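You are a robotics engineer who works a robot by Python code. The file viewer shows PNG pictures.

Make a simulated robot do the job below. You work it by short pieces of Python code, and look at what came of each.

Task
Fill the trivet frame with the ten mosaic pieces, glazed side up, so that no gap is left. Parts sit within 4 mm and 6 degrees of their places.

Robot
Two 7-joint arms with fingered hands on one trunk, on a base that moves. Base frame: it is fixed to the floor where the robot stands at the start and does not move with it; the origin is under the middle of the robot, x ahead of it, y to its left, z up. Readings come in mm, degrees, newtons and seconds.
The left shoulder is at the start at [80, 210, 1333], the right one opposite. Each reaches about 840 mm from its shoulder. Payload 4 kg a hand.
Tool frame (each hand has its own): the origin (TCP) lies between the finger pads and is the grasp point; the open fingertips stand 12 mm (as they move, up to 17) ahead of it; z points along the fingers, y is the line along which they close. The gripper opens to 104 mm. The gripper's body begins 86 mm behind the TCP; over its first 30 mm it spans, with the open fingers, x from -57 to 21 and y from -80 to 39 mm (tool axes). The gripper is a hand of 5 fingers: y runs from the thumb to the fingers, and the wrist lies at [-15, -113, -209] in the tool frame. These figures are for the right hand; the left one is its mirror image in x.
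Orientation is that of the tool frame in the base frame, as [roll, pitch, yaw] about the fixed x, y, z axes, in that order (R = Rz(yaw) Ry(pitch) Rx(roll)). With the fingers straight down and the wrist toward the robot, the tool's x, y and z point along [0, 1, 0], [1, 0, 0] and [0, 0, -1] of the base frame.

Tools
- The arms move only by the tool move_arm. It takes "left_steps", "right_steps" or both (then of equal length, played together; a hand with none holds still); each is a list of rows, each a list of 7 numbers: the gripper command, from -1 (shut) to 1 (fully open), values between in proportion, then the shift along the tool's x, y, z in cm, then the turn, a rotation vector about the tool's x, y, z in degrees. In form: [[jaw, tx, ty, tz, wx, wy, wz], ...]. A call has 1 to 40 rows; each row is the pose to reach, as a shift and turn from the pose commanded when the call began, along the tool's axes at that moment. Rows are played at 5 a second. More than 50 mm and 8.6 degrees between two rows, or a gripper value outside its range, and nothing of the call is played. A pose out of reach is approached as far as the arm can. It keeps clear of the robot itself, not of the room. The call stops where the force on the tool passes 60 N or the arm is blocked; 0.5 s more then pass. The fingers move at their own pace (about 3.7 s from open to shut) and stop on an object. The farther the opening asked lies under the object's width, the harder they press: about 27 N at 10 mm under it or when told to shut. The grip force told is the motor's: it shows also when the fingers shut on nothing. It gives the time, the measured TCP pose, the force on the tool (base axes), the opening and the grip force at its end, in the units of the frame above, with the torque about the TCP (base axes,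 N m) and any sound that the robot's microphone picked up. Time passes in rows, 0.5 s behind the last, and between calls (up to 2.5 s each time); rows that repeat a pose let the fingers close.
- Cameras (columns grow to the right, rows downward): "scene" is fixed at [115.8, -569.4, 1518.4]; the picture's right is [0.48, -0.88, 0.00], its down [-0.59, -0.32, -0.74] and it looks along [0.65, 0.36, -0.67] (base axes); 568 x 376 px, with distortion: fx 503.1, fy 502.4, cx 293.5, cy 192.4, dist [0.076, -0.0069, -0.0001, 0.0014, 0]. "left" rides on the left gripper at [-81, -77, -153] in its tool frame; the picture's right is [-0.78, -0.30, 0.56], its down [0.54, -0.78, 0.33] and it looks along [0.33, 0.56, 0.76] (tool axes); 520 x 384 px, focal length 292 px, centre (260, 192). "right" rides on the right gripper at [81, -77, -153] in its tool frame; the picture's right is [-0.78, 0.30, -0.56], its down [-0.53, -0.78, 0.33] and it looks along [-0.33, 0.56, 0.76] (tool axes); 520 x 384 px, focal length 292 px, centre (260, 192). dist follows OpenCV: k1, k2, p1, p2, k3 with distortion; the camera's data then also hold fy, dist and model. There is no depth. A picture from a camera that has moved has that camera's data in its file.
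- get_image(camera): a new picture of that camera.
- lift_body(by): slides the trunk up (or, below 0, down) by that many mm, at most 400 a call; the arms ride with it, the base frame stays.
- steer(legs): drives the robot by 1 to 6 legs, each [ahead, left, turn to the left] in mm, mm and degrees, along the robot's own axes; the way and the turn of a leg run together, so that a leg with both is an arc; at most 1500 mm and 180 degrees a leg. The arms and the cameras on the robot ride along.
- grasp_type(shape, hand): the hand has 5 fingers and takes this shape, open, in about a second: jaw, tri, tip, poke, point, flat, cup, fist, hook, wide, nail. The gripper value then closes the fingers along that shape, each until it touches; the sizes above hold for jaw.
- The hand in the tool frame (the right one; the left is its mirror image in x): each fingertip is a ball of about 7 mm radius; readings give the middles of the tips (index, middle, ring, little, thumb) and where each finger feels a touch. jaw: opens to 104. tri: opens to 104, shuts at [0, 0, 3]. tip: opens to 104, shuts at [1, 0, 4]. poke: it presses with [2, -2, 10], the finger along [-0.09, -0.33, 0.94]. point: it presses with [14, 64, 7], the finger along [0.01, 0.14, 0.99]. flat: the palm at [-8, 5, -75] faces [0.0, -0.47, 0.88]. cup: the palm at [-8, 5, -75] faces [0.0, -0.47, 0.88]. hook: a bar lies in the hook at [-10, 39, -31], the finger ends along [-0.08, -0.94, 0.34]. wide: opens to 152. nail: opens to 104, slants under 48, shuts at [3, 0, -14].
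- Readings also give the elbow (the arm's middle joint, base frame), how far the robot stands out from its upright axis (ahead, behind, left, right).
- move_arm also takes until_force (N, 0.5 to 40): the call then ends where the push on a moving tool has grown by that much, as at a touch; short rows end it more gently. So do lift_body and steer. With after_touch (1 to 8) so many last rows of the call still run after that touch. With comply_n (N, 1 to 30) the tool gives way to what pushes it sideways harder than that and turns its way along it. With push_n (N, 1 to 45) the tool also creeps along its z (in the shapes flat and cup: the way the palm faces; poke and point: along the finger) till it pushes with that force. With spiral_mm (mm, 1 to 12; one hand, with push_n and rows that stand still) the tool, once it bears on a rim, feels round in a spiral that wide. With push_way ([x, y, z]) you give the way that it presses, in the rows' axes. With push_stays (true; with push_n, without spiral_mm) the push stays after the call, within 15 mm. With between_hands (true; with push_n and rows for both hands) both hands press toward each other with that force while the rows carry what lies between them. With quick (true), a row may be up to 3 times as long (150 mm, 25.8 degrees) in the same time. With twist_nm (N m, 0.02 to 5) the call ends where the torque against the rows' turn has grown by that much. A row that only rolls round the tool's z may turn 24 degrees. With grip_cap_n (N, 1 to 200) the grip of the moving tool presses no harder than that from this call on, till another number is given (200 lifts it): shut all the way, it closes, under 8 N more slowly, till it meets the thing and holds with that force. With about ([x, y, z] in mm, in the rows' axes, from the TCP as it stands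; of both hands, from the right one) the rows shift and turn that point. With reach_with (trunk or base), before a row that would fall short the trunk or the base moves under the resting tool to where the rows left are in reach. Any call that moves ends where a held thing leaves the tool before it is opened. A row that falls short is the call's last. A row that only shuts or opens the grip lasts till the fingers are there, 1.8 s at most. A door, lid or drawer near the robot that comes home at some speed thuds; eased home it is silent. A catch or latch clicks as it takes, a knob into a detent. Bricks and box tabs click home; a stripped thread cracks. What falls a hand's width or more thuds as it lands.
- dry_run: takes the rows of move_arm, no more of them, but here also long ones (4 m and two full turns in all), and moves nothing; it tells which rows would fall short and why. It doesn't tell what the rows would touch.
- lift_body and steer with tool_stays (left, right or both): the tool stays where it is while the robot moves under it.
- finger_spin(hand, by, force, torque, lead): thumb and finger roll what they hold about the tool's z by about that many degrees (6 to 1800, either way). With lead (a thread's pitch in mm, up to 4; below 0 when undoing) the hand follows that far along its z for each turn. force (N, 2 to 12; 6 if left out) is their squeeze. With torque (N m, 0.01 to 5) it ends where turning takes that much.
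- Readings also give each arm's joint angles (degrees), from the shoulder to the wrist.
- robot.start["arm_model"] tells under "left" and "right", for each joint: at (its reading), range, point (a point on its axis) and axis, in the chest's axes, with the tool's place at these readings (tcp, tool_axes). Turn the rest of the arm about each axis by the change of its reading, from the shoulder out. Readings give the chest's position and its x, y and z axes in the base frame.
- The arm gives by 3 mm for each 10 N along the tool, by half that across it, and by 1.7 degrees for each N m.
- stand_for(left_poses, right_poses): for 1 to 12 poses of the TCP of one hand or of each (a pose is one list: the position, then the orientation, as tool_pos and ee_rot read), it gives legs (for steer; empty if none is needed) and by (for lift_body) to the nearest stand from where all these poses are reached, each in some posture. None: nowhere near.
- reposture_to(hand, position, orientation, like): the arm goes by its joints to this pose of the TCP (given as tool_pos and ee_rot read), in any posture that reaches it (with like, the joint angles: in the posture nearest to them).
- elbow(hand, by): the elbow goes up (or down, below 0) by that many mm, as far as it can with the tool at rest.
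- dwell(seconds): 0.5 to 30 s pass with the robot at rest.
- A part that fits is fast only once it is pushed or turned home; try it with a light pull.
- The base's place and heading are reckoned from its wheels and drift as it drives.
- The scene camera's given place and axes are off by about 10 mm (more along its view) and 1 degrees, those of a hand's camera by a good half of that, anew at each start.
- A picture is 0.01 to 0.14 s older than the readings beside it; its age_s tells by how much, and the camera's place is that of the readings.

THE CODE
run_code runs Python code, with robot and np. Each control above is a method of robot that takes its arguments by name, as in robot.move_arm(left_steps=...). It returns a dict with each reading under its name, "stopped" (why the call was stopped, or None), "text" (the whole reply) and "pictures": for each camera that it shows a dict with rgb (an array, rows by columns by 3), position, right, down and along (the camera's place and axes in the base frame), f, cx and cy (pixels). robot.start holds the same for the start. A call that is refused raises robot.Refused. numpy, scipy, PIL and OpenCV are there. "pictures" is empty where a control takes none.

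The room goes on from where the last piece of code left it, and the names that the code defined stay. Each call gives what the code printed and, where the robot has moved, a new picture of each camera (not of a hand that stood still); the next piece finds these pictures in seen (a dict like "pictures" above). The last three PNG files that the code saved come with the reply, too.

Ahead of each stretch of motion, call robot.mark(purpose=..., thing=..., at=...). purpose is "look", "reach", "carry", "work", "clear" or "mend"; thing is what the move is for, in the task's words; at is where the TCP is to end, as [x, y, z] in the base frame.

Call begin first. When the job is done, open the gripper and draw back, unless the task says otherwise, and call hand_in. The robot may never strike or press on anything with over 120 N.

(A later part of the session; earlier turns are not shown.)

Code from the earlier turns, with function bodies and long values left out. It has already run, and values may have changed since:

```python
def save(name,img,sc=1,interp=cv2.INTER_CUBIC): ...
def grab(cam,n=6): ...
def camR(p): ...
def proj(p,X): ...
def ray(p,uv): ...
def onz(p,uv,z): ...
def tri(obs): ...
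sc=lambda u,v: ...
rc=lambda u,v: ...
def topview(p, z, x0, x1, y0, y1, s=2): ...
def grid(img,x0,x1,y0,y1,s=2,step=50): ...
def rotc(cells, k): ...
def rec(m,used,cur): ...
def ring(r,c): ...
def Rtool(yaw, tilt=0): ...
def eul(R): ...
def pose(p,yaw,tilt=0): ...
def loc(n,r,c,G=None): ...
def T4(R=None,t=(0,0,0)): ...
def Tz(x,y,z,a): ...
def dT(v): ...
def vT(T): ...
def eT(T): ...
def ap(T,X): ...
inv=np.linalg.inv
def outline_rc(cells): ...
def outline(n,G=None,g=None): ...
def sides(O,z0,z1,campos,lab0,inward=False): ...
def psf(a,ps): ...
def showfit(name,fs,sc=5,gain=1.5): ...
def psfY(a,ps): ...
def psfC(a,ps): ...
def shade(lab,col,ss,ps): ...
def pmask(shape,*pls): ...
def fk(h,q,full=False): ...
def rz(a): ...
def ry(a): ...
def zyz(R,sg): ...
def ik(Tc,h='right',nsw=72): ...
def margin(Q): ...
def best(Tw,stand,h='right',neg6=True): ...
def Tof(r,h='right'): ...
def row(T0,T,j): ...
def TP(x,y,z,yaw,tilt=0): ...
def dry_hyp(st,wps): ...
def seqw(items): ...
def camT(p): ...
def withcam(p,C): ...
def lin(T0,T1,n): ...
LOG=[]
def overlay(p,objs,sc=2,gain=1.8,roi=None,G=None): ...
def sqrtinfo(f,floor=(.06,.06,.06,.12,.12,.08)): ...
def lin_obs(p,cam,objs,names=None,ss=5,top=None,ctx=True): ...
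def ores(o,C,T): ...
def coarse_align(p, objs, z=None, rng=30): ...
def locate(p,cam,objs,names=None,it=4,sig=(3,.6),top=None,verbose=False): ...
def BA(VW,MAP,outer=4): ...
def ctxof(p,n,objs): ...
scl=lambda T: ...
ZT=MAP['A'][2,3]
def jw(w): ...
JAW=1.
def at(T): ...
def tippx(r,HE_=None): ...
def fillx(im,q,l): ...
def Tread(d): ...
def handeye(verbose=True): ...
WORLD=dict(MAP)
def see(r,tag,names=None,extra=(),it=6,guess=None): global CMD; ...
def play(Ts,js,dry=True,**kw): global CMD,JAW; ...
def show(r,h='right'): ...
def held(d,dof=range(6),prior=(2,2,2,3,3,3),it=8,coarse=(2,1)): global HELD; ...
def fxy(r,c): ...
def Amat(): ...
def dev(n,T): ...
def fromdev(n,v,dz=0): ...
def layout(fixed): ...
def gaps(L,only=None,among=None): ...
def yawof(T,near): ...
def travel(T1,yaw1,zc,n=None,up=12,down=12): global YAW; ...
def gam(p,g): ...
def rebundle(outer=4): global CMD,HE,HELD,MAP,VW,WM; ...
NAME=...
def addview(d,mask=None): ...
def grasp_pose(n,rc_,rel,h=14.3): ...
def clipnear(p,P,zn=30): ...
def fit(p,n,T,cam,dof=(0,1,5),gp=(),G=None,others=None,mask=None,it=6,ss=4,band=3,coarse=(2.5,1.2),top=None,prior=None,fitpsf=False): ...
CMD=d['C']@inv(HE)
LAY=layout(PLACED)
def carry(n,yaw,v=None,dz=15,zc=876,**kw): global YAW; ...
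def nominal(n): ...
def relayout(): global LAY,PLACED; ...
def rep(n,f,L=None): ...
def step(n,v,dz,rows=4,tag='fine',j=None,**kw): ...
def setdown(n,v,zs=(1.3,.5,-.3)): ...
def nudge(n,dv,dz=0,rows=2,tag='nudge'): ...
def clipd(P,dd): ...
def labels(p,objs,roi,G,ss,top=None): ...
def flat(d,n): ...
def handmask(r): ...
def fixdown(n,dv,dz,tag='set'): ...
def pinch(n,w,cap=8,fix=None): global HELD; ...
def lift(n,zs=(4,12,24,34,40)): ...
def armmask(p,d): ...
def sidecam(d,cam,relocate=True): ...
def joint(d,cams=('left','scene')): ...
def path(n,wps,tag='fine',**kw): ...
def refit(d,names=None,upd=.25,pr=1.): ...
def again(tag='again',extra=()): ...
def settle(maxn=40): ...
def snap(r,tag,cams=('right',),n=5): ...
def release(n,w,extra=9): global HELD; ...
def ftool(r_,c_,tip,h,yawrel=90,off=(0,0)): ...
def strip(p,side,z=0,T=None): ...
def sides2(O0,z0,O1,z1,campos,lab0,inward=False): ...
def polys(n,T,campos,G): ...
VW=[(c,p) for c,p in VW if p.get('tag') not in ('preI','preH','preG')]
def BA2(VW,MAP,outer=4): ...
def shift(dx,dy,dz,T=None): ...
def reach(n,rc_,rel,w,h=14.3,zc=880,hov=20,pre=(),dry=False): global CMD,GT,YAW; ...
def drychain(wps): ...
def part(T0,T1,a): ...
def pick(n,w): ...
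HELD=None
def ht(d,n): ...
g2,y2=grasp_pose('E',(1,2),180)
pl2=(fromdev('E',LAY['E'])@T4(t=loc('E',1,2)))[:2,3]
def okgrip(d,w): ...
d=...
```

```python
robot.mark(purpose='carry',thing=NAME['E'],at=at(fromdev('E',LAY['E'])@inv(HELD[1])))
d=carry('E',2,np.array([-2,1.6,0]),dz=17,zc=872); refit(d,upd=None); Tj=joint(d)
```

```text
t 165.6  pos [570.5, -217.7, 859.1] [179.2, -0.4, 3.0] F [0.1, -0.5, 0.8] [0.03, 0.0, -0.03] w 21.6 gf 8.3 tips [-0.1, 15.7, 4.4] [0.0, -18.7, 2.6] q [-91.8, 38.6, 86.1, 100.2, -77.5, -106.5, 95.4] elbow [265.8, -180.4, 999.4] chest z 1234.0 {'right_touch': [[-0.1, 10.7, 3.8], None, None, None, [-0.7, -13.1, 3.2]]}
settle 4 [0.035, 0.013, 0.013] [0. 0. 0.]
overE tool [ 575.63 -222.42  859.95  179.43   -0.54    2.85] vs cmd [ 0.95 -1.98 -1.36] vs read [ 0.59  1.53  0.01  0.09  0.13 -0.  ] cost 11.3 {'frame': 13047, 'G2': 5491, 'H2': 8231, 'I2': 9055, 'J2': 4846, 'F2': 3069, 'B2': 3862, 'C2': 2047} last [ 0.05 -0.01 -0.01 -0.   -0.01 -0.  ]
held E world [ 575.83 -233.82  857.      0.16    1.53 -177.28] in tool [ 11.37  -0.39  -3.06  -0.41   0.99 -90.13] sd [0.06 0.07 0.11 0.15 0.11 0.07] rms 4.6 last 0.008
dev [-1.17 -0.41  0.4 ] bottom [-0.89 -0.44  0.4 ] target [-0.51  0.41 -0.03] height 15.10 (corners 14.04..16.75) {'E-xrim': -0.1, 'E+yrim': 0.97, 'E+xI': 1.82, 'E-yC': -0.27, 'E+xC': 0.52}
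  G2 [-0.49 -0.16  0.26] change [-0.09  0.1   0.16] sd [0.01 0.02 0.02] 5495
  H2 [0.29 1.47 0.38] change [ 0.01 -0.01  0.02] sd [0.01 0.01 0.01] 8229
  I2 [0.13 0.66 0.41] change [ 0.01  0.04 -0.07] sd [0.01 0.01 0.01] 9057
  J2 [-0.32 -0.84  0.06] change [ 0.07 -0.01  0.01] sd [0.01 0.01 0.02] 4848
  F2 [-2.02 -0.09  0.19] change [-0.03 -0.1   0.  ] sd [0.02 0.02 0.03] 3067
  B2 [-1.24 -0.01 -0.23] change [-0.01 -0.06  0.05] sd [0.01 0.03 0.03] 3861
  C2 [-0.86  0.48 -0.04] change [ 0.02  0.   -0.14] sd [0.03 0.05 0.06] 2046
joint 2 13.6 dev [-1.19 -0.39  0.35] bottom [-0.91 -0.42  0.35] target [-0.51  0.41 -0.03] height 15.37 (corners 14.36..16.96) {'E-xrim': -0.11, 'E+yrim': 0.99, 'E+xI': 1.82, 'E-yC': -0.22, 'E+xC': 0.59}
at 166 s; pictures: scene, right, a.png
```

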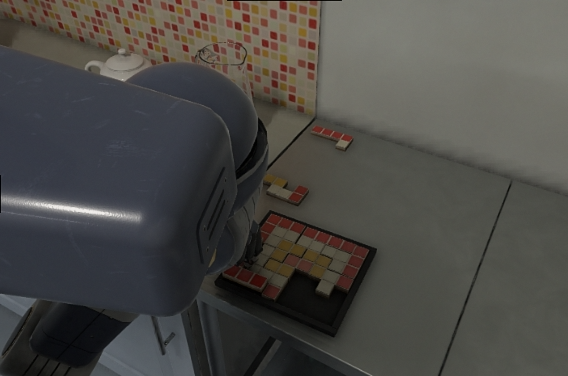

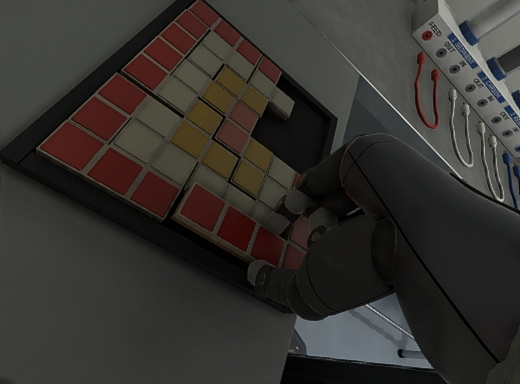

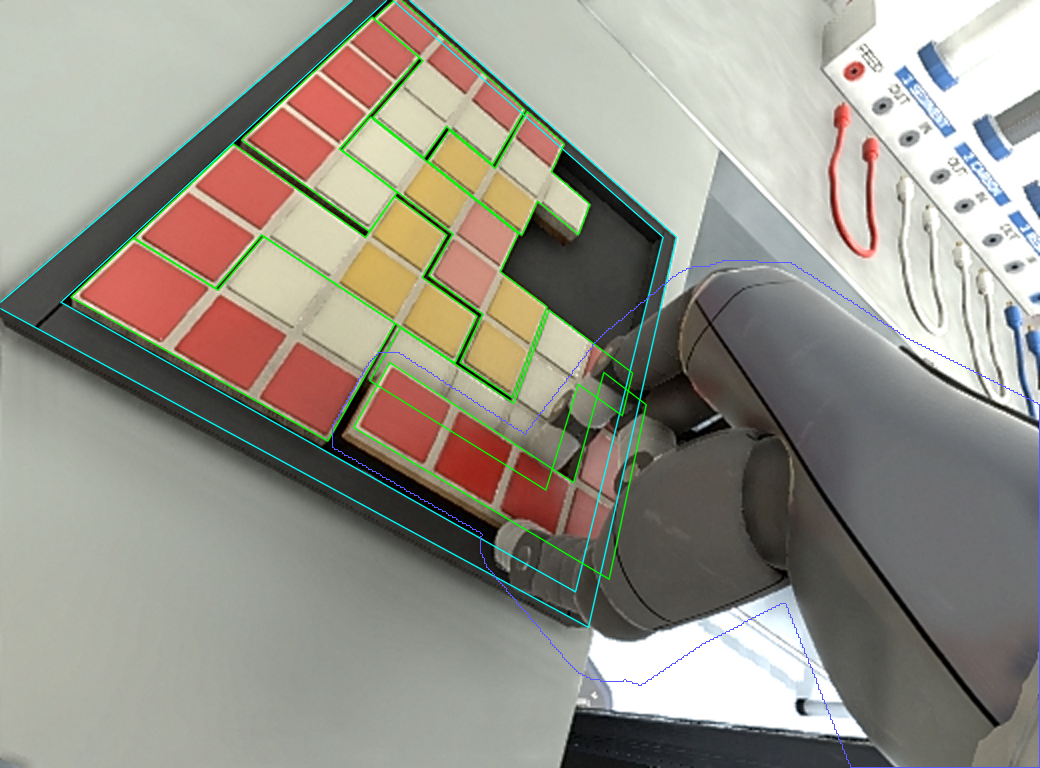

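```python
d=again()
d=path('E',[((-1.0,.5,0),12.8,3),((-1.0,.5,0),9.8,3)])
```

```text
settle 4 [0.025, 0.043, 0.049] [0. 0. 0.]
again102 tool [ 575.62 -222.43  859.95  179.43   -0.55    2.85] vs cmd [-0.01 -0.    0.  ] vs read [ 0.58  1.53  0.    0.09  0.13 -0.01] cost 9.6 {'frame': 13043, 'G2': 5489, 'H2': 8232, 'I2': 9060, 'J2': 4848, 'F2': 3069, 'B2': 3861, 'C2': 2066} last [ 0.03  0.01  0.    0.   -0.01  0.  ]
held E world [ 575.83 -233.83  856.98    0.14    1.54 -177.27] in tool [ 11.37  -0.39  -3.07  -0.42   0.99 -90.13] sd [0.06 0.07 0.11 0.15 0.11 0.07] rms 4.5 last 0.002
dev [-1.18 -0.42  0.4 ] bottom [-0.89 -0.45  0.4 ] target [-0.51  0.41 -0.03] height 15.08 (corners 14.03..16.75) {'E-xrim': -0.11, 'E+yrim': 0.97, 'E+xI': 1.83, 'E-yC': -0.28, 'E+xC': 0.52}
t 167.3  pos [572.3, -215.6, 852.8] [179.7, 0.9, 2.5] F [-0.2, 0.0, -0.7] [0.03, 0.0, 0.02] w 21.6 gf 8.4 tips [-0.1, 15.7, 4.4] [0.0, -18.7, 2.6] q [-89.9, 48.4, 93.7, 98.7, -85.5, -97.5, 93.6] elbow [255.8, -138.6, 1035.1] chest z 1233.6 {'right_touch': [[0.0, 11.6, 3.8], None, None, None, [-0.4, -12.6, 3.2]]}
settle 4 [0.029, 0.014, 0.038] [0. 0. 0.]
fineE103 tool [ 576.94 -220.16  855.63  179.77    0.76    2.44] vs cmd [1.01 1.34 0.95] vs read [ 0.35  0.65 -0.23  0.05  0.18 -0.01] cost 13.6 {'frame': 12653, 'G2': 5620, 'H2': 8516, 'I2': 9271, 'J2': 5004, 'F2': 3133, 'B2': 3861, 'C2': 2522} last [-0.03 -0.02 -0.03 -0.01  0.01  0.  ]
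held E world [ 576.91 -231.6   852.52   -0.14    0.11 -177.8 ] in tool [ 11.42  -0.48  -3.16  -0.37   0.87 -90.24] sd [0.06 0.07 0.11 0.16 0.11 0.07] rms 4.4 last 0.013
dev [-0.01  1.76 -0.13] bottom [ 0.01  1.79 -0.13] target [-0.51  0.41 -0.03] height 10.62 (corners 10.42..10.81) {'E-xrim': 0.86, 'E+yrim': -0.91, 'E+xI': 0.69, 'E-yC': 1.9, 'E+xC': -0.12}
at 167 s; pictures: scene, right
```

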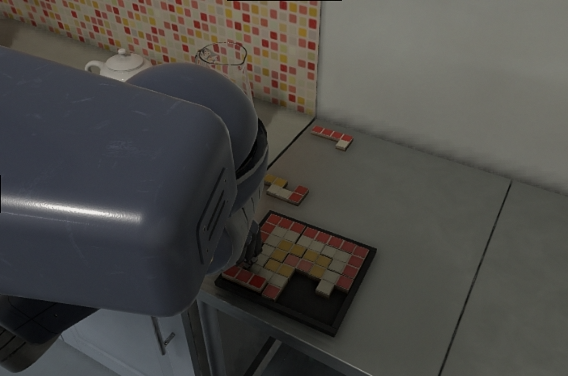

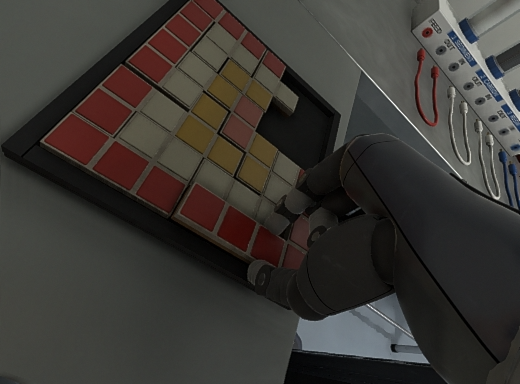

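```python
d=again(); v=d['v']
d=fixdown('E',(np.array([-.9,.6,0])-v)*[.8,.8,.5],-(ht(d,'E')-9.7))
```

```text
settle 4 [0.023, 0.013, 0.025] [0. 0. 0.]
again104 tool [ 576.95 -220.15  855.64  179.78    0.76    2.44] vs cmd [0.01 0.   0.01] vs read [ 0.36  0.65 -0.25  0.05  0.18 -0.01] cost 12.7 {'frame': 12653, 'G2': 5619, 'H2': 8516, 'I2': 9267, 'J2': 5005, 'F2': 3134, 'B2': 3863, 'C2': 2519} last [-0.   -0.02 -0.01 -0.    0.   -0.  ]
held E world [ 576.91 -231.6   852.53   -0.16    0.1  -177.81] in tool [ 11.42  -0.48  -3.16  -0.38   0.86 -90.25] sd [0.06 0.07 0.11 0.16 0.11 0.07] rms 4.5 last 0.011
dev [-0.01  1.77 -0.14] bottom [ 0.01  1.8  -0.14] target [-0.51  0.41 -0.03] height 10.63 (corners 10.43..10.81) {'E-xrim': 0.85, 'E+yrim': -0.93, 'E+xI': 0.69, 'E-yC': 1.9, 'E+xC': -0.12}
t 168.6  pos [572.3, -216.3, 854.3] [179.6, 0.8, 2.5] F [-0.8, 1.0, -0.3] [0.01, -0.03, 0.03] w 22.0 gf 7.9 tips [-0.1, 15.7, 4.4] [-1.3, -17.9, 1.6] q [-90.0, 48.2, 93.8, 98.7, -85.4, -97.5, 93.7] elbow [257.2, -141.6, 1035.0] chest z 1233.7 {'right_touch': [[0.2, 10.3, 2.3], None, None, None, [-1.6, -12.8, 3.1]]}
settle 4 [0.018, 0.018, 0.022] [0. 0. 0.]
setE105 tool [ 577.08 -221.08  855.06  179.72    0.67    2.42] vs cmd [0.82 0.04 0.36] vs read [0.01 0.96 0.79 0.04 0.19 0.04] cost 12.7 {'frame': 12954, 'G2': 5660, 'H2': 8592, 'I2': 9350, 'J2': 5045, 'F2': 3153, 'B2': 3895, 'C2': 2434} last [-0.03 -0.02 -0.02 -0.01  0.01 -0.  ]
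held E world [ 577.03 -232.45  852.05   -0.44    0.05 -176.34] in tool [ 11.34  -0.5   -3.08  -0.71   0.73 -88.76] sd [0.06 0.07 0.11 0.16 0.11 0.07] rms 4.5 last 0.026
dev [0.08 0.92 1.33] bottom [0.08 1.   1.33] target [-0.51  0.41 -0.03] height 10.15 (corners 9.74..10.39) {'E-xrim': 0.46, 'E+yrim': -1.49, 'E+xI': 0.88, 'E-yC': 0.55, 'E+xC': -1.27}
at 169 s; pictures: scene
```

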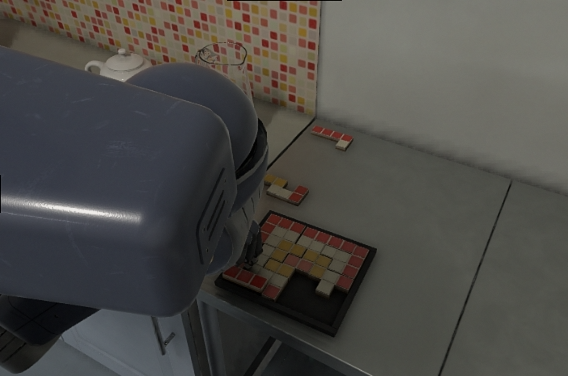

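```python
d=again(extra=('left','scene')); refit(d,upd=None)
sp=withcam(d['scene'],camT(VW[0][1])); sp['mask']=pmask((376,568),[(0,0),(300,0),(280,215),(266,235),(262,255),(255,271),(238,268),(225,262),(205,300),(0,376)])
f=fit(sp,'E',d['f']['T'],'scene',coarse=(),it=10,ss=6,others=WORLD,top='E'); rep('E',f)
f2=fit(sp,'C2',WORLD['C2'],'scene',coarse=(),it=10,ss=6,others={**WORLD,'E':f['T']},top='E'); print(dev('C',f2['T']))
save('a.png',np.clip(d['scene']['rgb'][215:320,205:330]*2.5/255,0,1)**.8*255,8); save('b.png',np.clip(d['right']['rgb'][130:320,150:340]*2.5/255,0,1)**.8*255,5)
```

```text
settle 4 [0.029, 0.02, 0.036] [0. 0. 0.]
again106 tool [ 577.09 -221.07  855.07  179.72    0.68    2.41] vs cmd [0.01 0.   0.  ] vs read [0.02 0.96 0.79 0.04 0.19 0.04] cost 12.1 {'frame': 12816, 'G2': 5662, 'H2': 8591, 'I2': 9381, 'J2': 5043, 'F2': 3153, 'B2': 3894, 'C2': 2557} last [-0.01 -0.   -0.   -0.    0.    0.  ]
held E world [ 577.05 -232.43  852.07   -0.44    0.06 -176.34] in tool [ 11.32  -0.49  -3.05  -0.71   0.74 -88.76] sd [0.06 0.07 0.11 0.16 0.11 0.07] rms 4.7 last 0.018
dev [0.09 0.94 1.33] bottom [0.1  1.02 1.33] target [-0.51  0.41 -0.03] height 10.17 (corners 9.76..10.42) {'E-xrim': 0.48, 'E+yrim': -1.51, 'E+xI': 0.86, 'E-yC': 0.58, 'E+xC': -1.29}
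  G2 [-0.49 -0.19  0.27] change [-0.09  0.07  0.17] sd [0.02 0.02 0.02] 5661
  H2 [0.27 1.46 0.39] change [-0.   -0.03  0.03] sd [0.01 0.01 0.01] 8594
  I2 [0.14 0.66 0.41] change [ 0.02  0.05 -0.06] sd [0.01 0.01 0.01] 9389
  J2 [-0.32 -0.88  0.07] change [ 0.07 -0.05  0.02] sd [0.01 0.01 0.02] 5045
  F2 [-2.03 -0.06  0.27] change [-0.04 -0.07  0.08] sd [0.02 0.02 0.04] 3152
  B2 [-1.24 -0.03 -0.15] change [-0.   -0.07  0.13] sd [0.02 0.03 0.04] 3888
  C2 [-0.81  0.47 -0.01] change [ 0.06 -0.   -0.11] sd [0.02 0.04 0.05] 2564
dev [0.01 1.52 1.77] bottom [0.02 1.6  1.77] target [-0.51  0.41 -0.03] height 10.18 (corners 9.76..10.43) {'E-xrim': 0.21, 'E+yrim': -2.58, 'E+xI': 0.95, 'E-yC': 0.87, 'E+xC': -1.59}
[ 0.33  0.67 -0.03]
at 169 s; pictures: a.png, b.png
```

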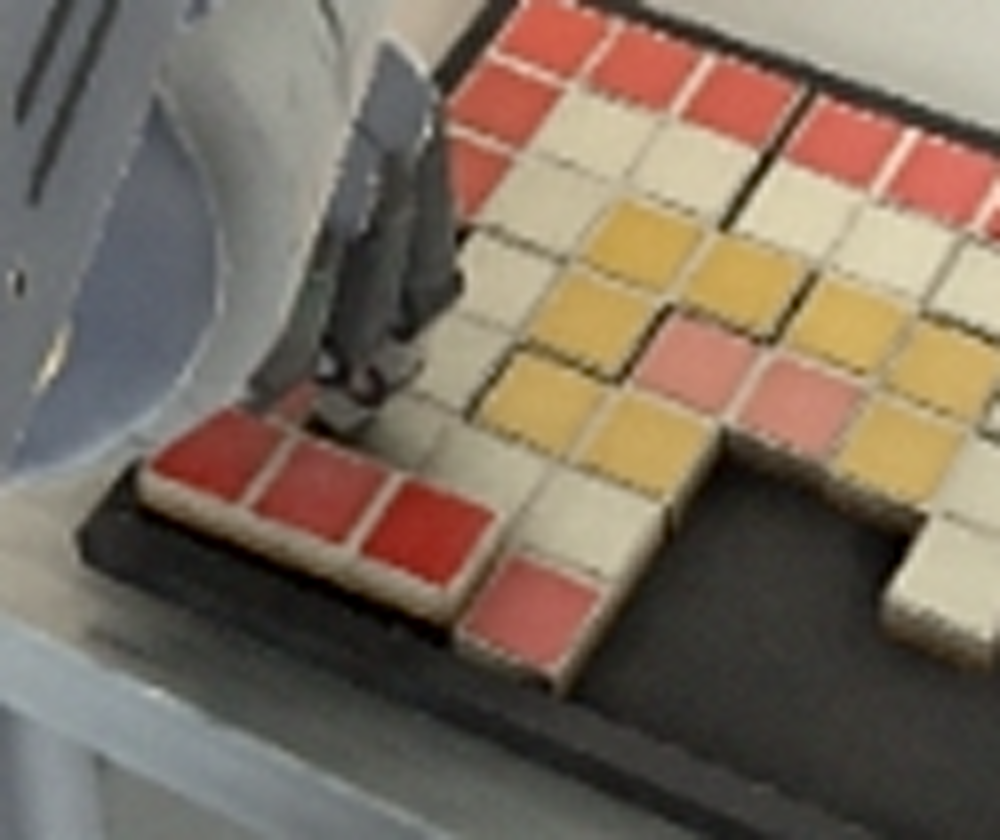

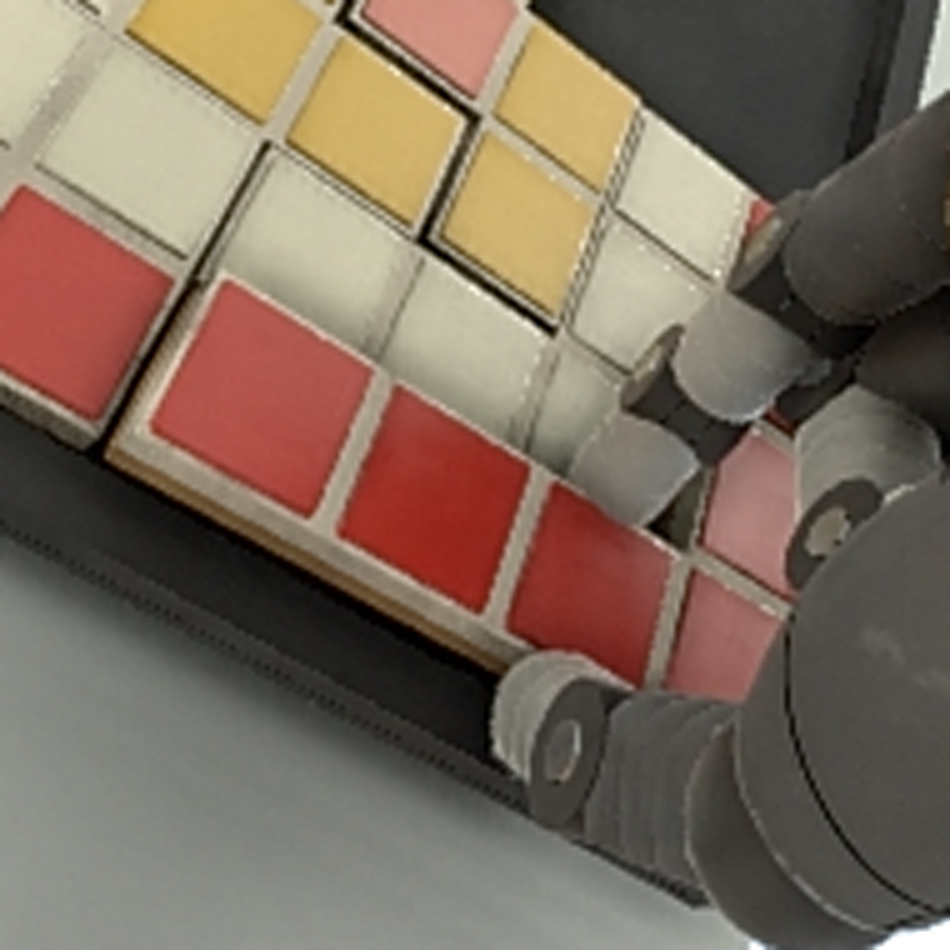

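```python
def hop(n,dv,up,dz,tag='hop'):
    P=(CMD@HELD[1])[:3,3]; D=lambda a:T4(t=P+WORLD['frame'][:3,:3]@[a*dv[0],a*dv[1],0])@Tz(0,0,0,a*dv[2])@T4(t=-P)
    Ts=[T4(t=(0,0,z))@D(a)@CMD for a,z in ((.4,up),(1,up),(1,up/2),(1,dz))]
    r=play(Ts,JAW); d=see(r,tag+n+str(len(LOG)),it=10,guess=CMD); f=held(d,coarse=(1.2,)); d['v']=rep(n,f); return d
d=hop('E',(-.7,-.2,-1.1),.9,0)
```

```text
t 169.7  pos [570.3, -215.2, 852.4] [179.5, 0.9, 1.7] F [0.1, -1.1, -0.3] [0.03, 0.02, 0.02] w 22.3 gf 7.8 tips [-0.1, 15.7, 4.4] [-1.3, -17.9, 1.6] q [-89.9, 48.3, 93.9, 98.4, -85.5, -97.8, 94.4] elbow [257.3, -140.0, 1035.8] chest z 1233.7 {'right_touch': [[-0.1, 12.0, 4.0], None, None, None, [-1.2, -12.5, 2.7]]}
settle 5 [0.037, 0.034, 0.015, 0.013] [0. 0. 0.]
hopE107 tool [ 575.64 -221.07  854.49  179.61    0.76    1.58] vs cmd [-0.98  0.24 -0.57] vs read [1.6  1.9  0.09 0.04 0.24 0.01] cost 13.5 {'frame': 13059, 'G2': 5755, 'H2': 8814, 'I2': 9743, 'J2': 5178, 'F2': 3198, 'B2': 3904, 'C2': 2751} last [ 0.04  0.01  0.02  0.   -0.01 -0.  ]
held E world [ 575.42 -232.44  851.49   -0.44   -0.03 -177.14] in tool [ 11.34  -0.49  -3.09  -0.81   0.74 -88.72] sd [0.06 0.07 0.11 0.15 0.1  0.07] rms 4.4 last 0.007
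dev [-1.53  0.99  0.53] bottom [-1.54  1.07  0.53] target [-0.51  0.41 -0.03] height 9.59 (corners 9.22..9.80) {'E-xrim': -0.81, 'E+yrim': -0.7, 'E+xI': 2.5, 'E-yC': 1.15, 'E+xC': 1.05}
at 170 s; pictures: scene
```

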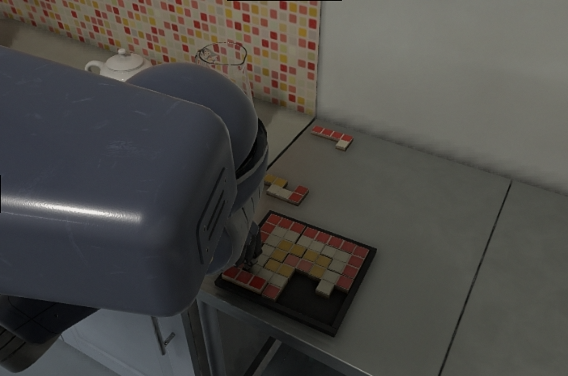

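```python
d=nudge('E',(.9,-.7,-.1),0,rows=3)
```

```text
t 170.7  pos [570.6, -216.7, 852.5] [179.5, 0.9, 1.7] F [-0.3, 0.4, 1.1] [0.0, -0.01, 0.03] w 22.4 gf 8.1 tips [0.4, 15.9, 3.0] [-1.3, -17.9, 1.6] q [-89.7, 48.2, 93.9, 98.5, -85.4, -97.7, 94.2] elbow [259.0, -140.5, 1035.2] chest z 1233.7 {'right_touch': [[1.0, 12.5, 5.2], None, None, None, [-1.5, -13.4, 2.7]]}
settle 4 [0.013, 0.014, 0.027] [0. 0. 0.]
nudgeE108 tool [ 576.6  -222.28  854.3   179.57    0.72    1.59] vs cmd [ 0.01 -0.55 -0.19] vs read [0.77 1.42 0.29 0.06 0.25 0.02] cost 14.1 {'frame': 13307, 'G2': 5782, 'H2': 8845, 'I2': 9735, 'J2': 5198, 'F2': 3213, 'B2': 3955, 'C2': 2514} last [ 0.01 -0.02 -0.    0.   -0.   -0.01]
held E world [ 576.38 -233.55  851.33   -0.23   -0.03 -177.02] in tool [ 11.23  -0.49  -3.06  -0.64   0.7  -88.62] sd [0.06 0.07 0.11 0.15 0.1  0.07] rms 4.3 last 0.005
dev [-0.61 -0.16  0.65] bottom [-0.62 -0.11  0.65] target [-0.51  0.41 -0.03] height 9.43 (corners 9.23..9.54) {'E-xrim': 0.06, 'E+yrim': 0.37, 'E+xI': 1.58, 'E-yC': -0.11, 'E+xC': 0.03}
at 171 s; pictures: scene
```

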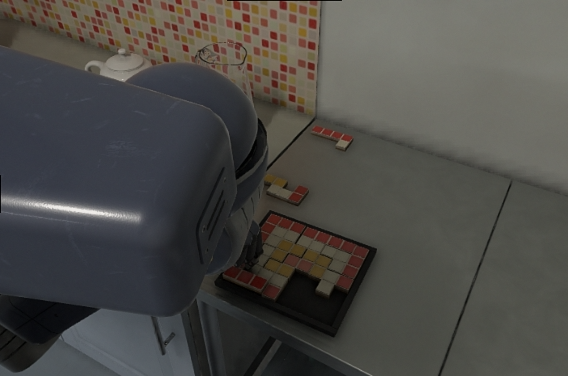

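```python
d=release('E',24,extra=5); d['q']['mask']=d['right']['mask']; refit(d,upd=.2,pr=2)
save('b.png',np.clip(d['scene']['rgb'][215:320,205:330]*2.5/255,0,1)**.8*255,8)
```

```text
t 171.8  pos [570.3, -216.8, 852.4] [179.5, 0.9, 1.7] F [0.0, 0.5, 0.3] [-0.01, 0.0, -0.01] w 28.2 gf 0.1 tips [-0.1, 18.4, 2.7] [-1.2, -20.7, 2.4] q [-89.7, 48.2, 93.9, 98.5, -85.4, -97.7, 94.2] elbow [259.0, -140.5, 1035.2] chest z 1233.7 {'left_mean force': [0.07, 0.21, -0.09], 'right_mean force': [0.08, 0.27, 0.72], 'right_touch': [[4.0, 20.5, 12.1], None, None, None, None]}
settle 4 [0.024, 0.016, 0.046] [0. 0. 0.]
relE109 tool [ 576.27 -222.39  854.34  179.6     0.75    1.59] vs cmd [-0.33 -0.1   0.03] vs read [0.77 1.45 0.19 0.09 0.24 0.01] cost 14.5 {'frame': 12669, 'G2': 5793, 'H2': 8875, 'I2': 9680, 'J2': 5215, 'F2': 3222, 'B2': 3954, 'C2': 3106} last [-0.01  0.03  0.04  0.01  0.   -0.  ]
held E world [ 577.32 -232.83  841.68   -0.18    0.5  -177.24] in tool [ 10.38   0.92 -12.72  -0.56   1.26 -88.84] sd [0.07 0.07 0.13 0.15 0.11 0.07] rms 5.3 last 0.014
dev [0.35 0.52 0.43] bottom [0.44 0.56 0.43] target [-0.51  0.41 -0.03] height -0.22 (corners -0.70..0.40) {'E-xrim': 1.21, 'E+yrim': -0.07, 'E+xI': 0.5, 'E-yC': 0.7, 'E+xC': -0.85}
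flat 5.35 dev [0.28 0.61 0.19] bottom [0.28 0.61 0.19] target [-0.51  0.41 -0.03] height 0.00 (corners 0.00..0.00) {'E-xrim': 1.15, 'E+yrim': 0.14, 'E+xI': 0.56, 'E-yC': 0.91, 'E+xC': -0.47}
  G2 [-0.51 -0.22  0.27] change [-0.11  0.04  0.17] sd [0.01 0.02 0.02] 5796
  H2 [0.27 1.45 0.38] change [-0.   -0.04  0.03] sd [0.01 0.01 0.01] 8874
  I2 [0.15 0.66 0.43] change [ 0.02  0.05 -0.05] sd [0.01 0.01 0.01] 9943
  J2 [-0.29 -0.88  0.08] change [ 0.09 -0.05  0.03] sd [0.01 0.01 0.02] 5213
  F2 [-2.02 -0.09  0.22] change [-0.02 -0.09  0.03] sd [0.02 0.02 0.03] 3220
  B2 [-1.23 -0.03 -0.13] change [ 0.01 -0.07  0.15] sd [0.02 0.03 0.03] 3952
  C2 [-0.81  0.51 -0.04] change [ 0.07  0.04 -0.14] sd [0.02 0.04 0.04] 4472
  E2 [0.28 0.61 0.19] change [ 0. -0. -0.] sd [0.02 0.03 0.04] 5088
at 172 s; pictures: scene, right, a.png, b.png
```

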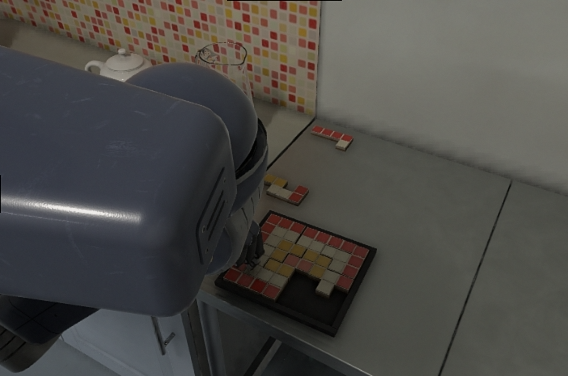

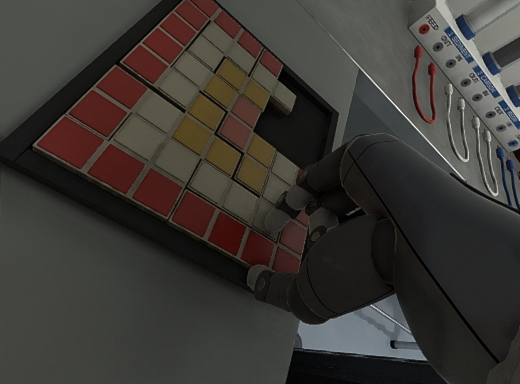

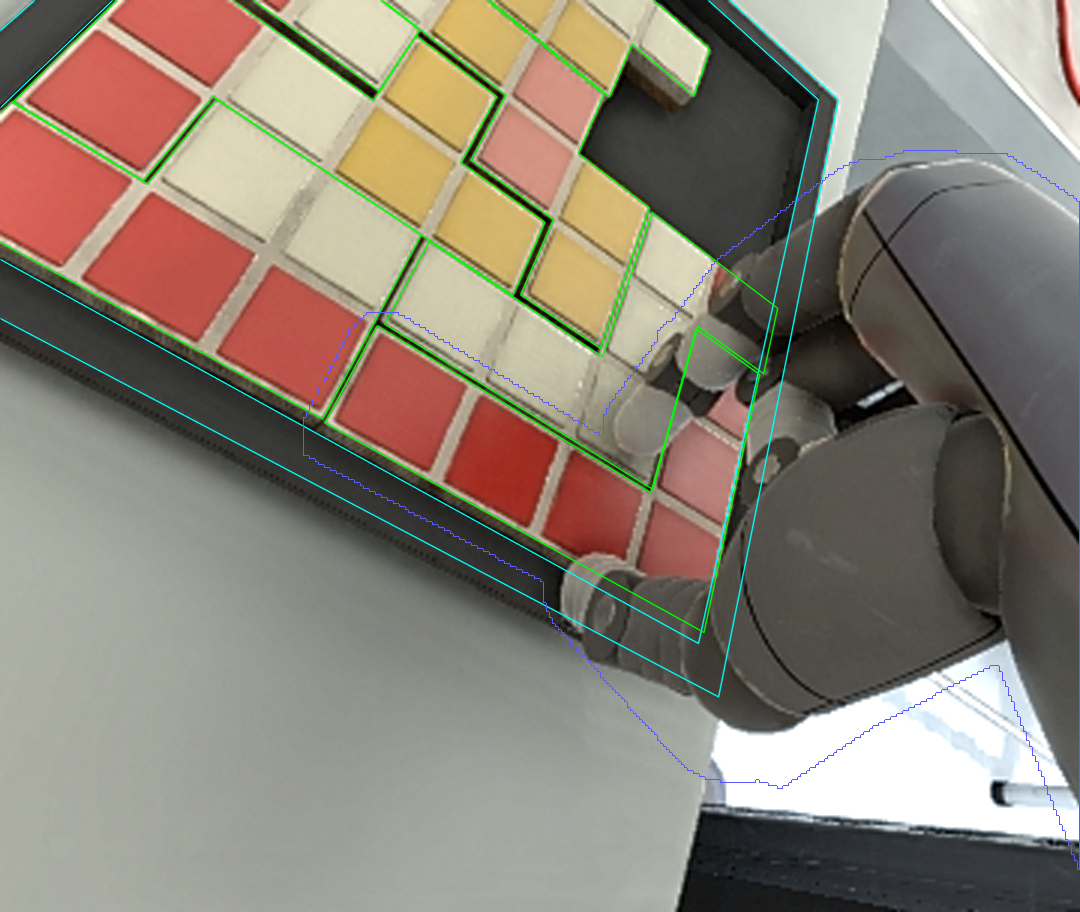

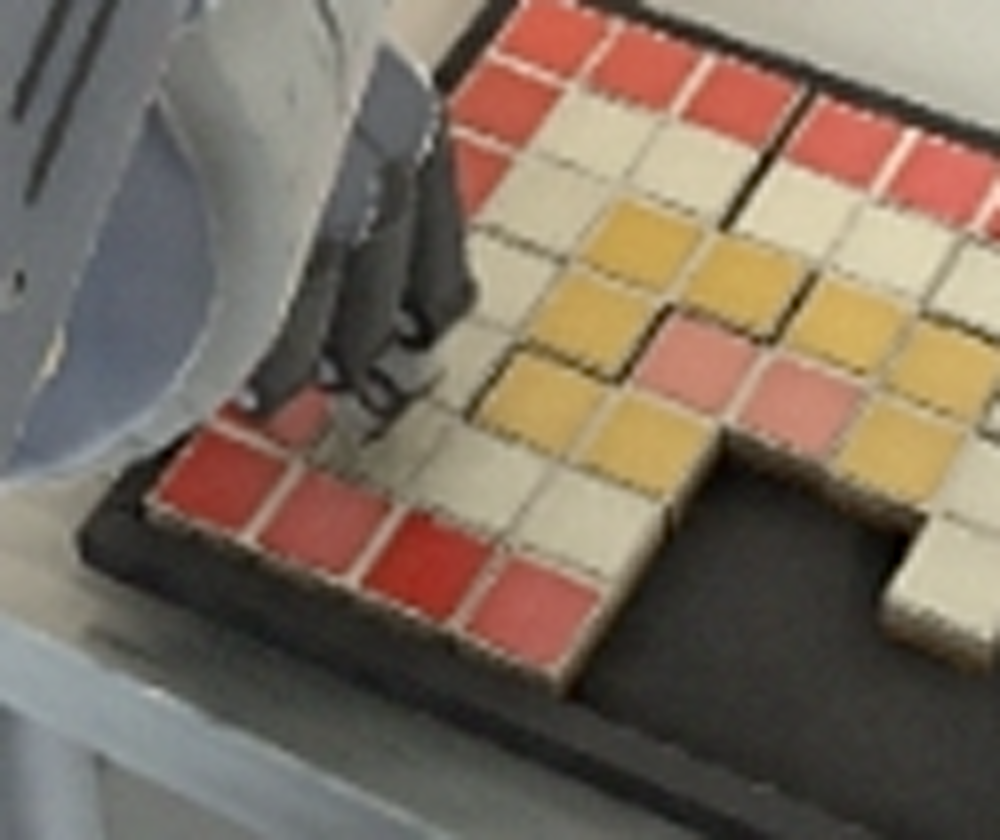

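```python
g,y=grasp_pose('D',(.86,2),0); pl=(fromdev('D',LAY['D'])@T4(t=loc('D',.86,2)))[:2,3]
ga,ya=grasp_pose('A',(0,1.8),90); pa=(fromdev('A',LAY['A'])@T4(t=loc('A',0,1.8)))[:2,3]; print(ga[:3,3],pa,pl)
D0=[(*CMD[:2,3],874,2),(*g[:2,3],874,y),(*g[:3,3],y),(*g[:2,3],872,y),(*pl,872,2),(*pl,850,2)]
print('D0',drychain(D0))
print('D180',drychain([(*CMD[:2,3],874,2),(*g[:2,3],874,180),(*g[:3,3],180),(*g[:2,3],872,180),(*pl,872,182),(*pl,850,182)]))
for e in (272,-88): print('A',e,drychain(D0+[(*ga[:2,3],874,ya),(*ga[:3,3],ya),(*pa,872,e),(*pa,853,e)]))
```

```text
[1021.53 -191.44  836.2 ] [ 555.85 -351.56] [ 584.53 -370.8 ]
D0 every row is in reach
D180 right hand would fall short: row 17, 18 (row 17: joint 7 at its end (1 is at the shoulder); short by 6.0 mm and 13.0 degrees; another posture of the arm reaches the last pose; with reach_with the robot looks for a place from which the rows are in reach)[ 584.53 -370.8   872.    182.  ]
A 272 right hand would fall short: row 15 (row 15: joint 4 at its end (1 is at the shoulder); short by 5.0 mm and 0.0 degrees; another posture of the arm reaches the last pose; with reach_with the robot looks for a place from which the rows are in reach)[1021.53 -191.44  836.2    91.71]
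A -88 right hand would fall short: row 15 (row 15: joint 4 at its end (1 is at the shoulder); short by 5.0 mm and 0.0 degrees; another posture of the arm reaches the last pose; with reach_with the robot looks for a place from which the rows are in reach)[1021.53 -191.44  836.2    91.71]
at 172 s; pictures: scene
```

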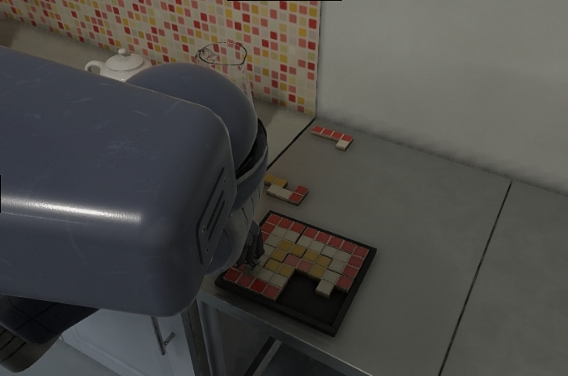

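```python
d=reach('D',(.86,2),0,85,h=13.9,zc=872); d=pick('D',74); print(CMD[2,3]-ZT)
```

```text
t 175.1  pos [783.5, -186.8, 854.9] [-179.9, 0.2, 0.0] F [0.7, -0.2, 0.9] [-0.02, -0.01, -0.01] w 82.7 gf 0.1 tips [0.3, 50.2, 3.8] [-0.7, -51.4, 2.9] q [-39.3, 61.6, 72.9, 50.2, -93.6, -91.5, 102.0] elbow [469.0, -117.0, 1086.1] chest z 1233.9 {}
settle 5 [0.033, 0.012, 0.024, 0.012] [0. 0. 0.]
preD tool [ 787.16 -192.12  855.38 -179.73    0.13   -0.02] vs cmd [-0.97 -0.81 -0.42] vs read [-0.89  1.57  0.08  0.04  0.15 -0.01] cost 10.9 {'D': 8275, 'frame': 1123, 'I2': 145, 'B2': 241, 'E2': 178} last [-0.04 -0.02  0.   -0.01  0.01 -0.01]
target [ 788.13 -191.31  835.8   180.      0.      0.45]
settle 4 [0.034, 0.037, 0.013] [0. 0. 0.]
again111 tool [ 787.17 -192.11  855.4  -179.72    0.15   -0.02] vs cmd [0.01 0.01 0.02] vs read [-0.88  1.56  0.05  0.05  0.13 -0.01] cost 9.4 {'D': 8274, 'frame': 1124, 'I2': 145, 'B2': 240, 'E2': 178} last [-0.03 -0.04 -0.01 -0.01  0.01 -0.01]
t 176.3  pos [783.9, -185.6, 834.6] [179.6, 0.2, 0.4] F [-0.2, -0.6, 0.2] [0.01, 0.01, 0.02] w 82.7 gf 0.0 tips [0.3, 50.2, 3.8] [-0.7, -51.4, 2.9] q [-38.2, 60.0, 72.5, 46.9, -93.1, -90.1, 104.7] elbow [468.7, -121.2, 1077.9] chest z 1233.9 {}
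settle 4 [0.02, 0.018, 0.048] [0. 0. 0.]
lowD tool [ 787.74 -191.33  835.33  179.67   -0.1     0.53] vs cmd [-0.39 -0.02 -0.47] vs read [-0.68  1.56  0.73  0.04  0.33 -0.09] cost 11.3 {'D': 9338, 'frame': 1109, 'J2': 85, 'B2': 445} last [-0.03  0.   -0.03  0.    0.01 -0.  ]
err [ 0.39 -0.01 -0.47  0.33 -0.1   0.08]
2.5589220927239467
at 176 s; pictures: scene, right, a.png
```

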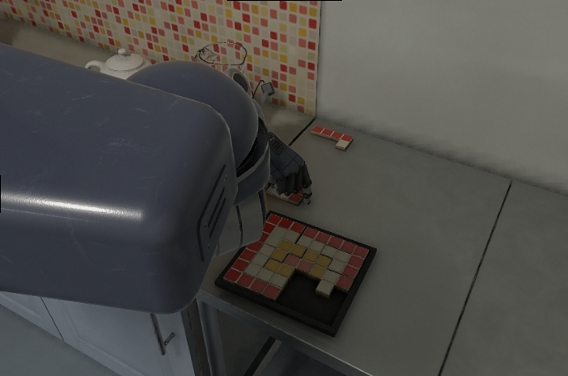

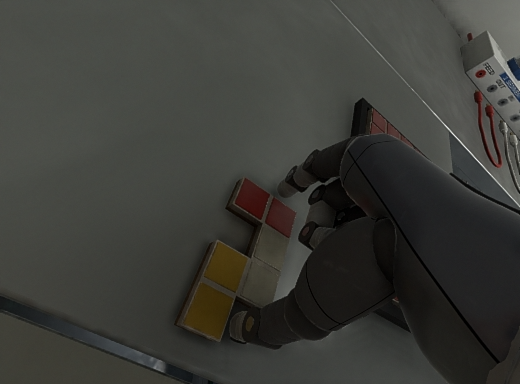

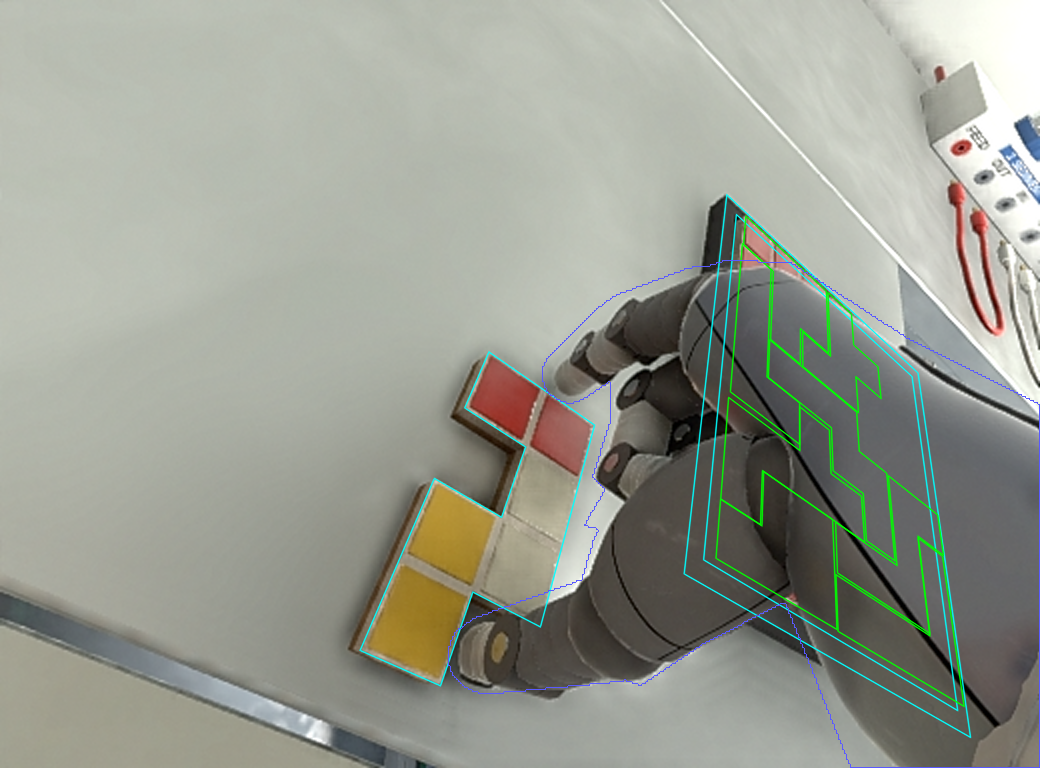

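```python
def pinch(n,w,cap=8,fix=None):
    global HELD
    j=jw(w-10-max(0,cap-8)*.6)
    if fix is None: r=play([CMD],[j],grip_cap_n=cap)
    else: r=play([fix,fix],[JAW,j],grip_cap_n=cap)
    Tp=WORLD.pop(n); HELD=(n,inv(CMD)@Tp)
    d=see(r,'grip'+n,it=8,guess=CMD); f=held(d); print('moved',eT(f['T'])-eT(Tp)); return d
C0=CMD.copy(); d=pinch('D',74,cap=13); print(CMD[2,3]-ZT); CMD=C0
if okgrip(d,72): d=lift('D',(3,9,15))
```

```text
t 177.6  pos [784.1, -185.7, 834.5] [179.6, 0.2, 0.4] F [-0.5, -0.6, 0.7] [-0.05, 0.04, -0.01] w 68.9 gf 12.7 tips [-0.7, 41.0, 3.9] [-0.5, -42.3, 3.4] q [-38.2, 60.0, 72.6, 46.9, -93.1, -90.1, 104.6] elbow [468.7, -121.2, 1077.9] chest z 1233.9 {'left_mean force': [0.17, -0.09, 0.25], 'right_mean force': [0.02, -0.29, 0.01], 'right_touch': [[-0.4, 38.1, 3.9], None, None, None, [0.3, -37.7, 3.0]]}
settle 4 [0.024, 0.014, 0.011] [0. 0. 0.]
gripD tool [ 786.54 -192.41  832.07  178.99   -0.07    0.73] vs cmd [-1.2  -1.08 -3.26] vs read [-2.13  2.5   3.94 -0.66  0.3  -0.28] cost 12.1 {'frame': 1104, 'J2': 87, 'B2': 441} last [-0.06  0.16  0.21  0.04  0.02  0.02]
held D world [ 796.08 -182.89  829.43   -0.74   -0.07    0.81] in tool [-9.45  9.66 -2.48  0.28 -0.01 90.08] sd [0.03 0.03 0.07 0.08 0.08 0.03] rms 3.6 last 0.069
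moved [-0.97 -0.78 -3.34 -0.74 -0.07  0.35]
-0.7011428503234356
t 178.8  pos [783.4, -187.0, 848.2] [179.6, 0.2, 0.4] F [-0.6, -0.5, -0.1] [0.01, 0.02, 0.03] w 68.9 gf 12.9 tips [-0.7, 41.0, 3.9] [-0.5, -42.3, 3.4] q [-39.5, 61.6, 73.8, 49.6, -94.9, -90.7, 102.5] elbow [469.6, -113.1, 1087.6] chest z 1233.1 {'right_touch': [[0.1, 36.8, 4.1], None, None, None, [0.1, -37.8, 3.0]]}
settle 4 [0.027, 0.017, 0.028] [0. 0. 0.]
liftD tool [ 787.78 -191.17  851.27  179.93    0.21    0.45] vs cmd [0.04 0.16 0.95] vs read [ 0.54  0.06 -0.95  0.32  0.08 -0.02] cost 9.3 {'frame': 1103, 'I2': 147, 'B2': 233, 'E2': 104} last [-0.02 -0.01 -0.01 -0.    0.   -0.  ]
held D world [ 797.43 -181.57  848.94    0.33    0.96    0.38] in tool [-9.53  9.73 -2.28  0.4   0.75 89.94] sd [0.04 0.04 0.09 0.09 0.09 0.04] rms 3.8 last 0.053
at 179 s; pictures: scene, right
```

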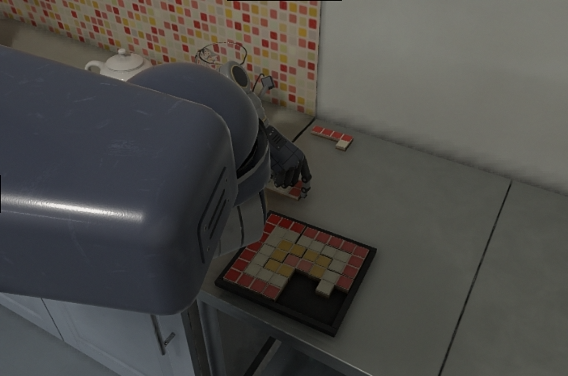

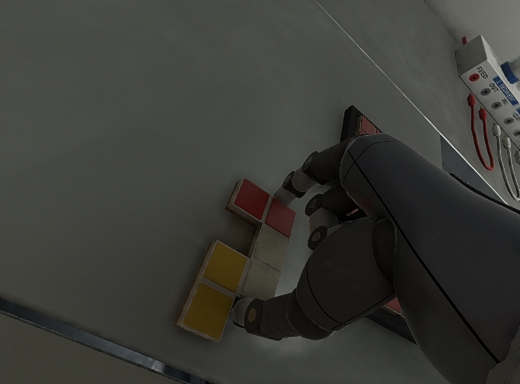

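```python
d=carry('D',2,np.array([-4,-.2,0]),dz=16,zc=872); refit(d,upd=None); Tj=joint(d)
```

```text
t 182.2  pos [579.0, -367.9, 857.4] [179.5, -0.8, 2.4] F [0.6, -0.4, -0.1] [0.0, 0.01, 0.0] w 68.9 gf 12.6 tips [-0.7, 41.0, 3.9] [-0.5, -42.3, 3.4] q [-86.7, 40.6, 110.4, 116.6, -72.9, -84.3, 70.6] elbow [274.8, -160.8, 1010.7] chest z 1234.1 {'right_touch': [[0.0, 36.8, 3.9], None, None, None, [0.3, -37.9, 3.4]]}
settle 4 [0.014, 0.018, 0.02] [0. 0. 0.]
overD tool [ 584.5  -371.42  859.78  179.47   -0.75    2.32] vs cmd [ 3.11  0.77 -0.34] vs read [ 0.92 -0.8  -0.21 -0.01  0.08  0.05] cost 13.6 {'frame': 7166, 'G2': 13307, 'H2': 7220, 'J2': 11462, 'F2': 6751, 'B2': 10661, 'C2': 2219} last [ 0.   -0.07  0.02 -0.02 -0.01 -0.01]
held D world [ 593.7  -361.73  857.21   -0.02    0.35    2.28] in tool [-9.34  9.56 -2.61  0.51  1.1  89.97] sd [0.03 0.02 0.05 0.06 0.06 0.03] rms 2.9 last 0.008
dev [-1.02  0.23 -0.05] bottom [-1.08  0.23 -0.05] target [-1.53 -0.15 -0.15] height 15.31 (corners 15.14..15.47) {'D+xG': 1.46, 'D+yG': 0.26, 'D+xF': -0.22, 'D-yF': 1.06, 'D-yrim': 1.16, 'D+yF': 0.48}
  G2 [-0.43 -0.19  0.02] change [-0.04  0.07 -0.09] sd [0.01 0.01 0.02] 13300
  H2 [0.22 1.5  0.44] change [-0.06  0.02  0.09] sd [0.01 0.01 0.02] 7228
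  J2 [-0.35 -0.84  0.06] change [ 0.04 -0.01  0.01] sd [0.01 0.01 0.01] 11466
  F2 [-2.    0.02  0.24] change [-0.    0.02  0.05] sd [0.01 0.01 0.02] 6751
  B2 [-1.21 -0.   -0.17] change [ 0.03 -0.04  0.12] sd [0.01 0.01 0.01] 10653
  C2 [-0.86  0.47 -0.06] change [ 0.01 -0.   -0.16] sd [0.03 0.05 0.06] 2207
joint 2 1.1 dev [-1.03  0.24 -0.09] bottom [-1.1   0.26 -0.09] target [-1.53 -0.15 -0.15] height 15.36 (corners 15.12..15.57) {'D+xG': 1.44, 'D+yG': 0.23, 'D+xF': -0.23, 'D-yF': 1.08, 'D-yrim': 1.18, 'D+yF': 0.44}
at 182 s; pictures: scene, right, a.png
```

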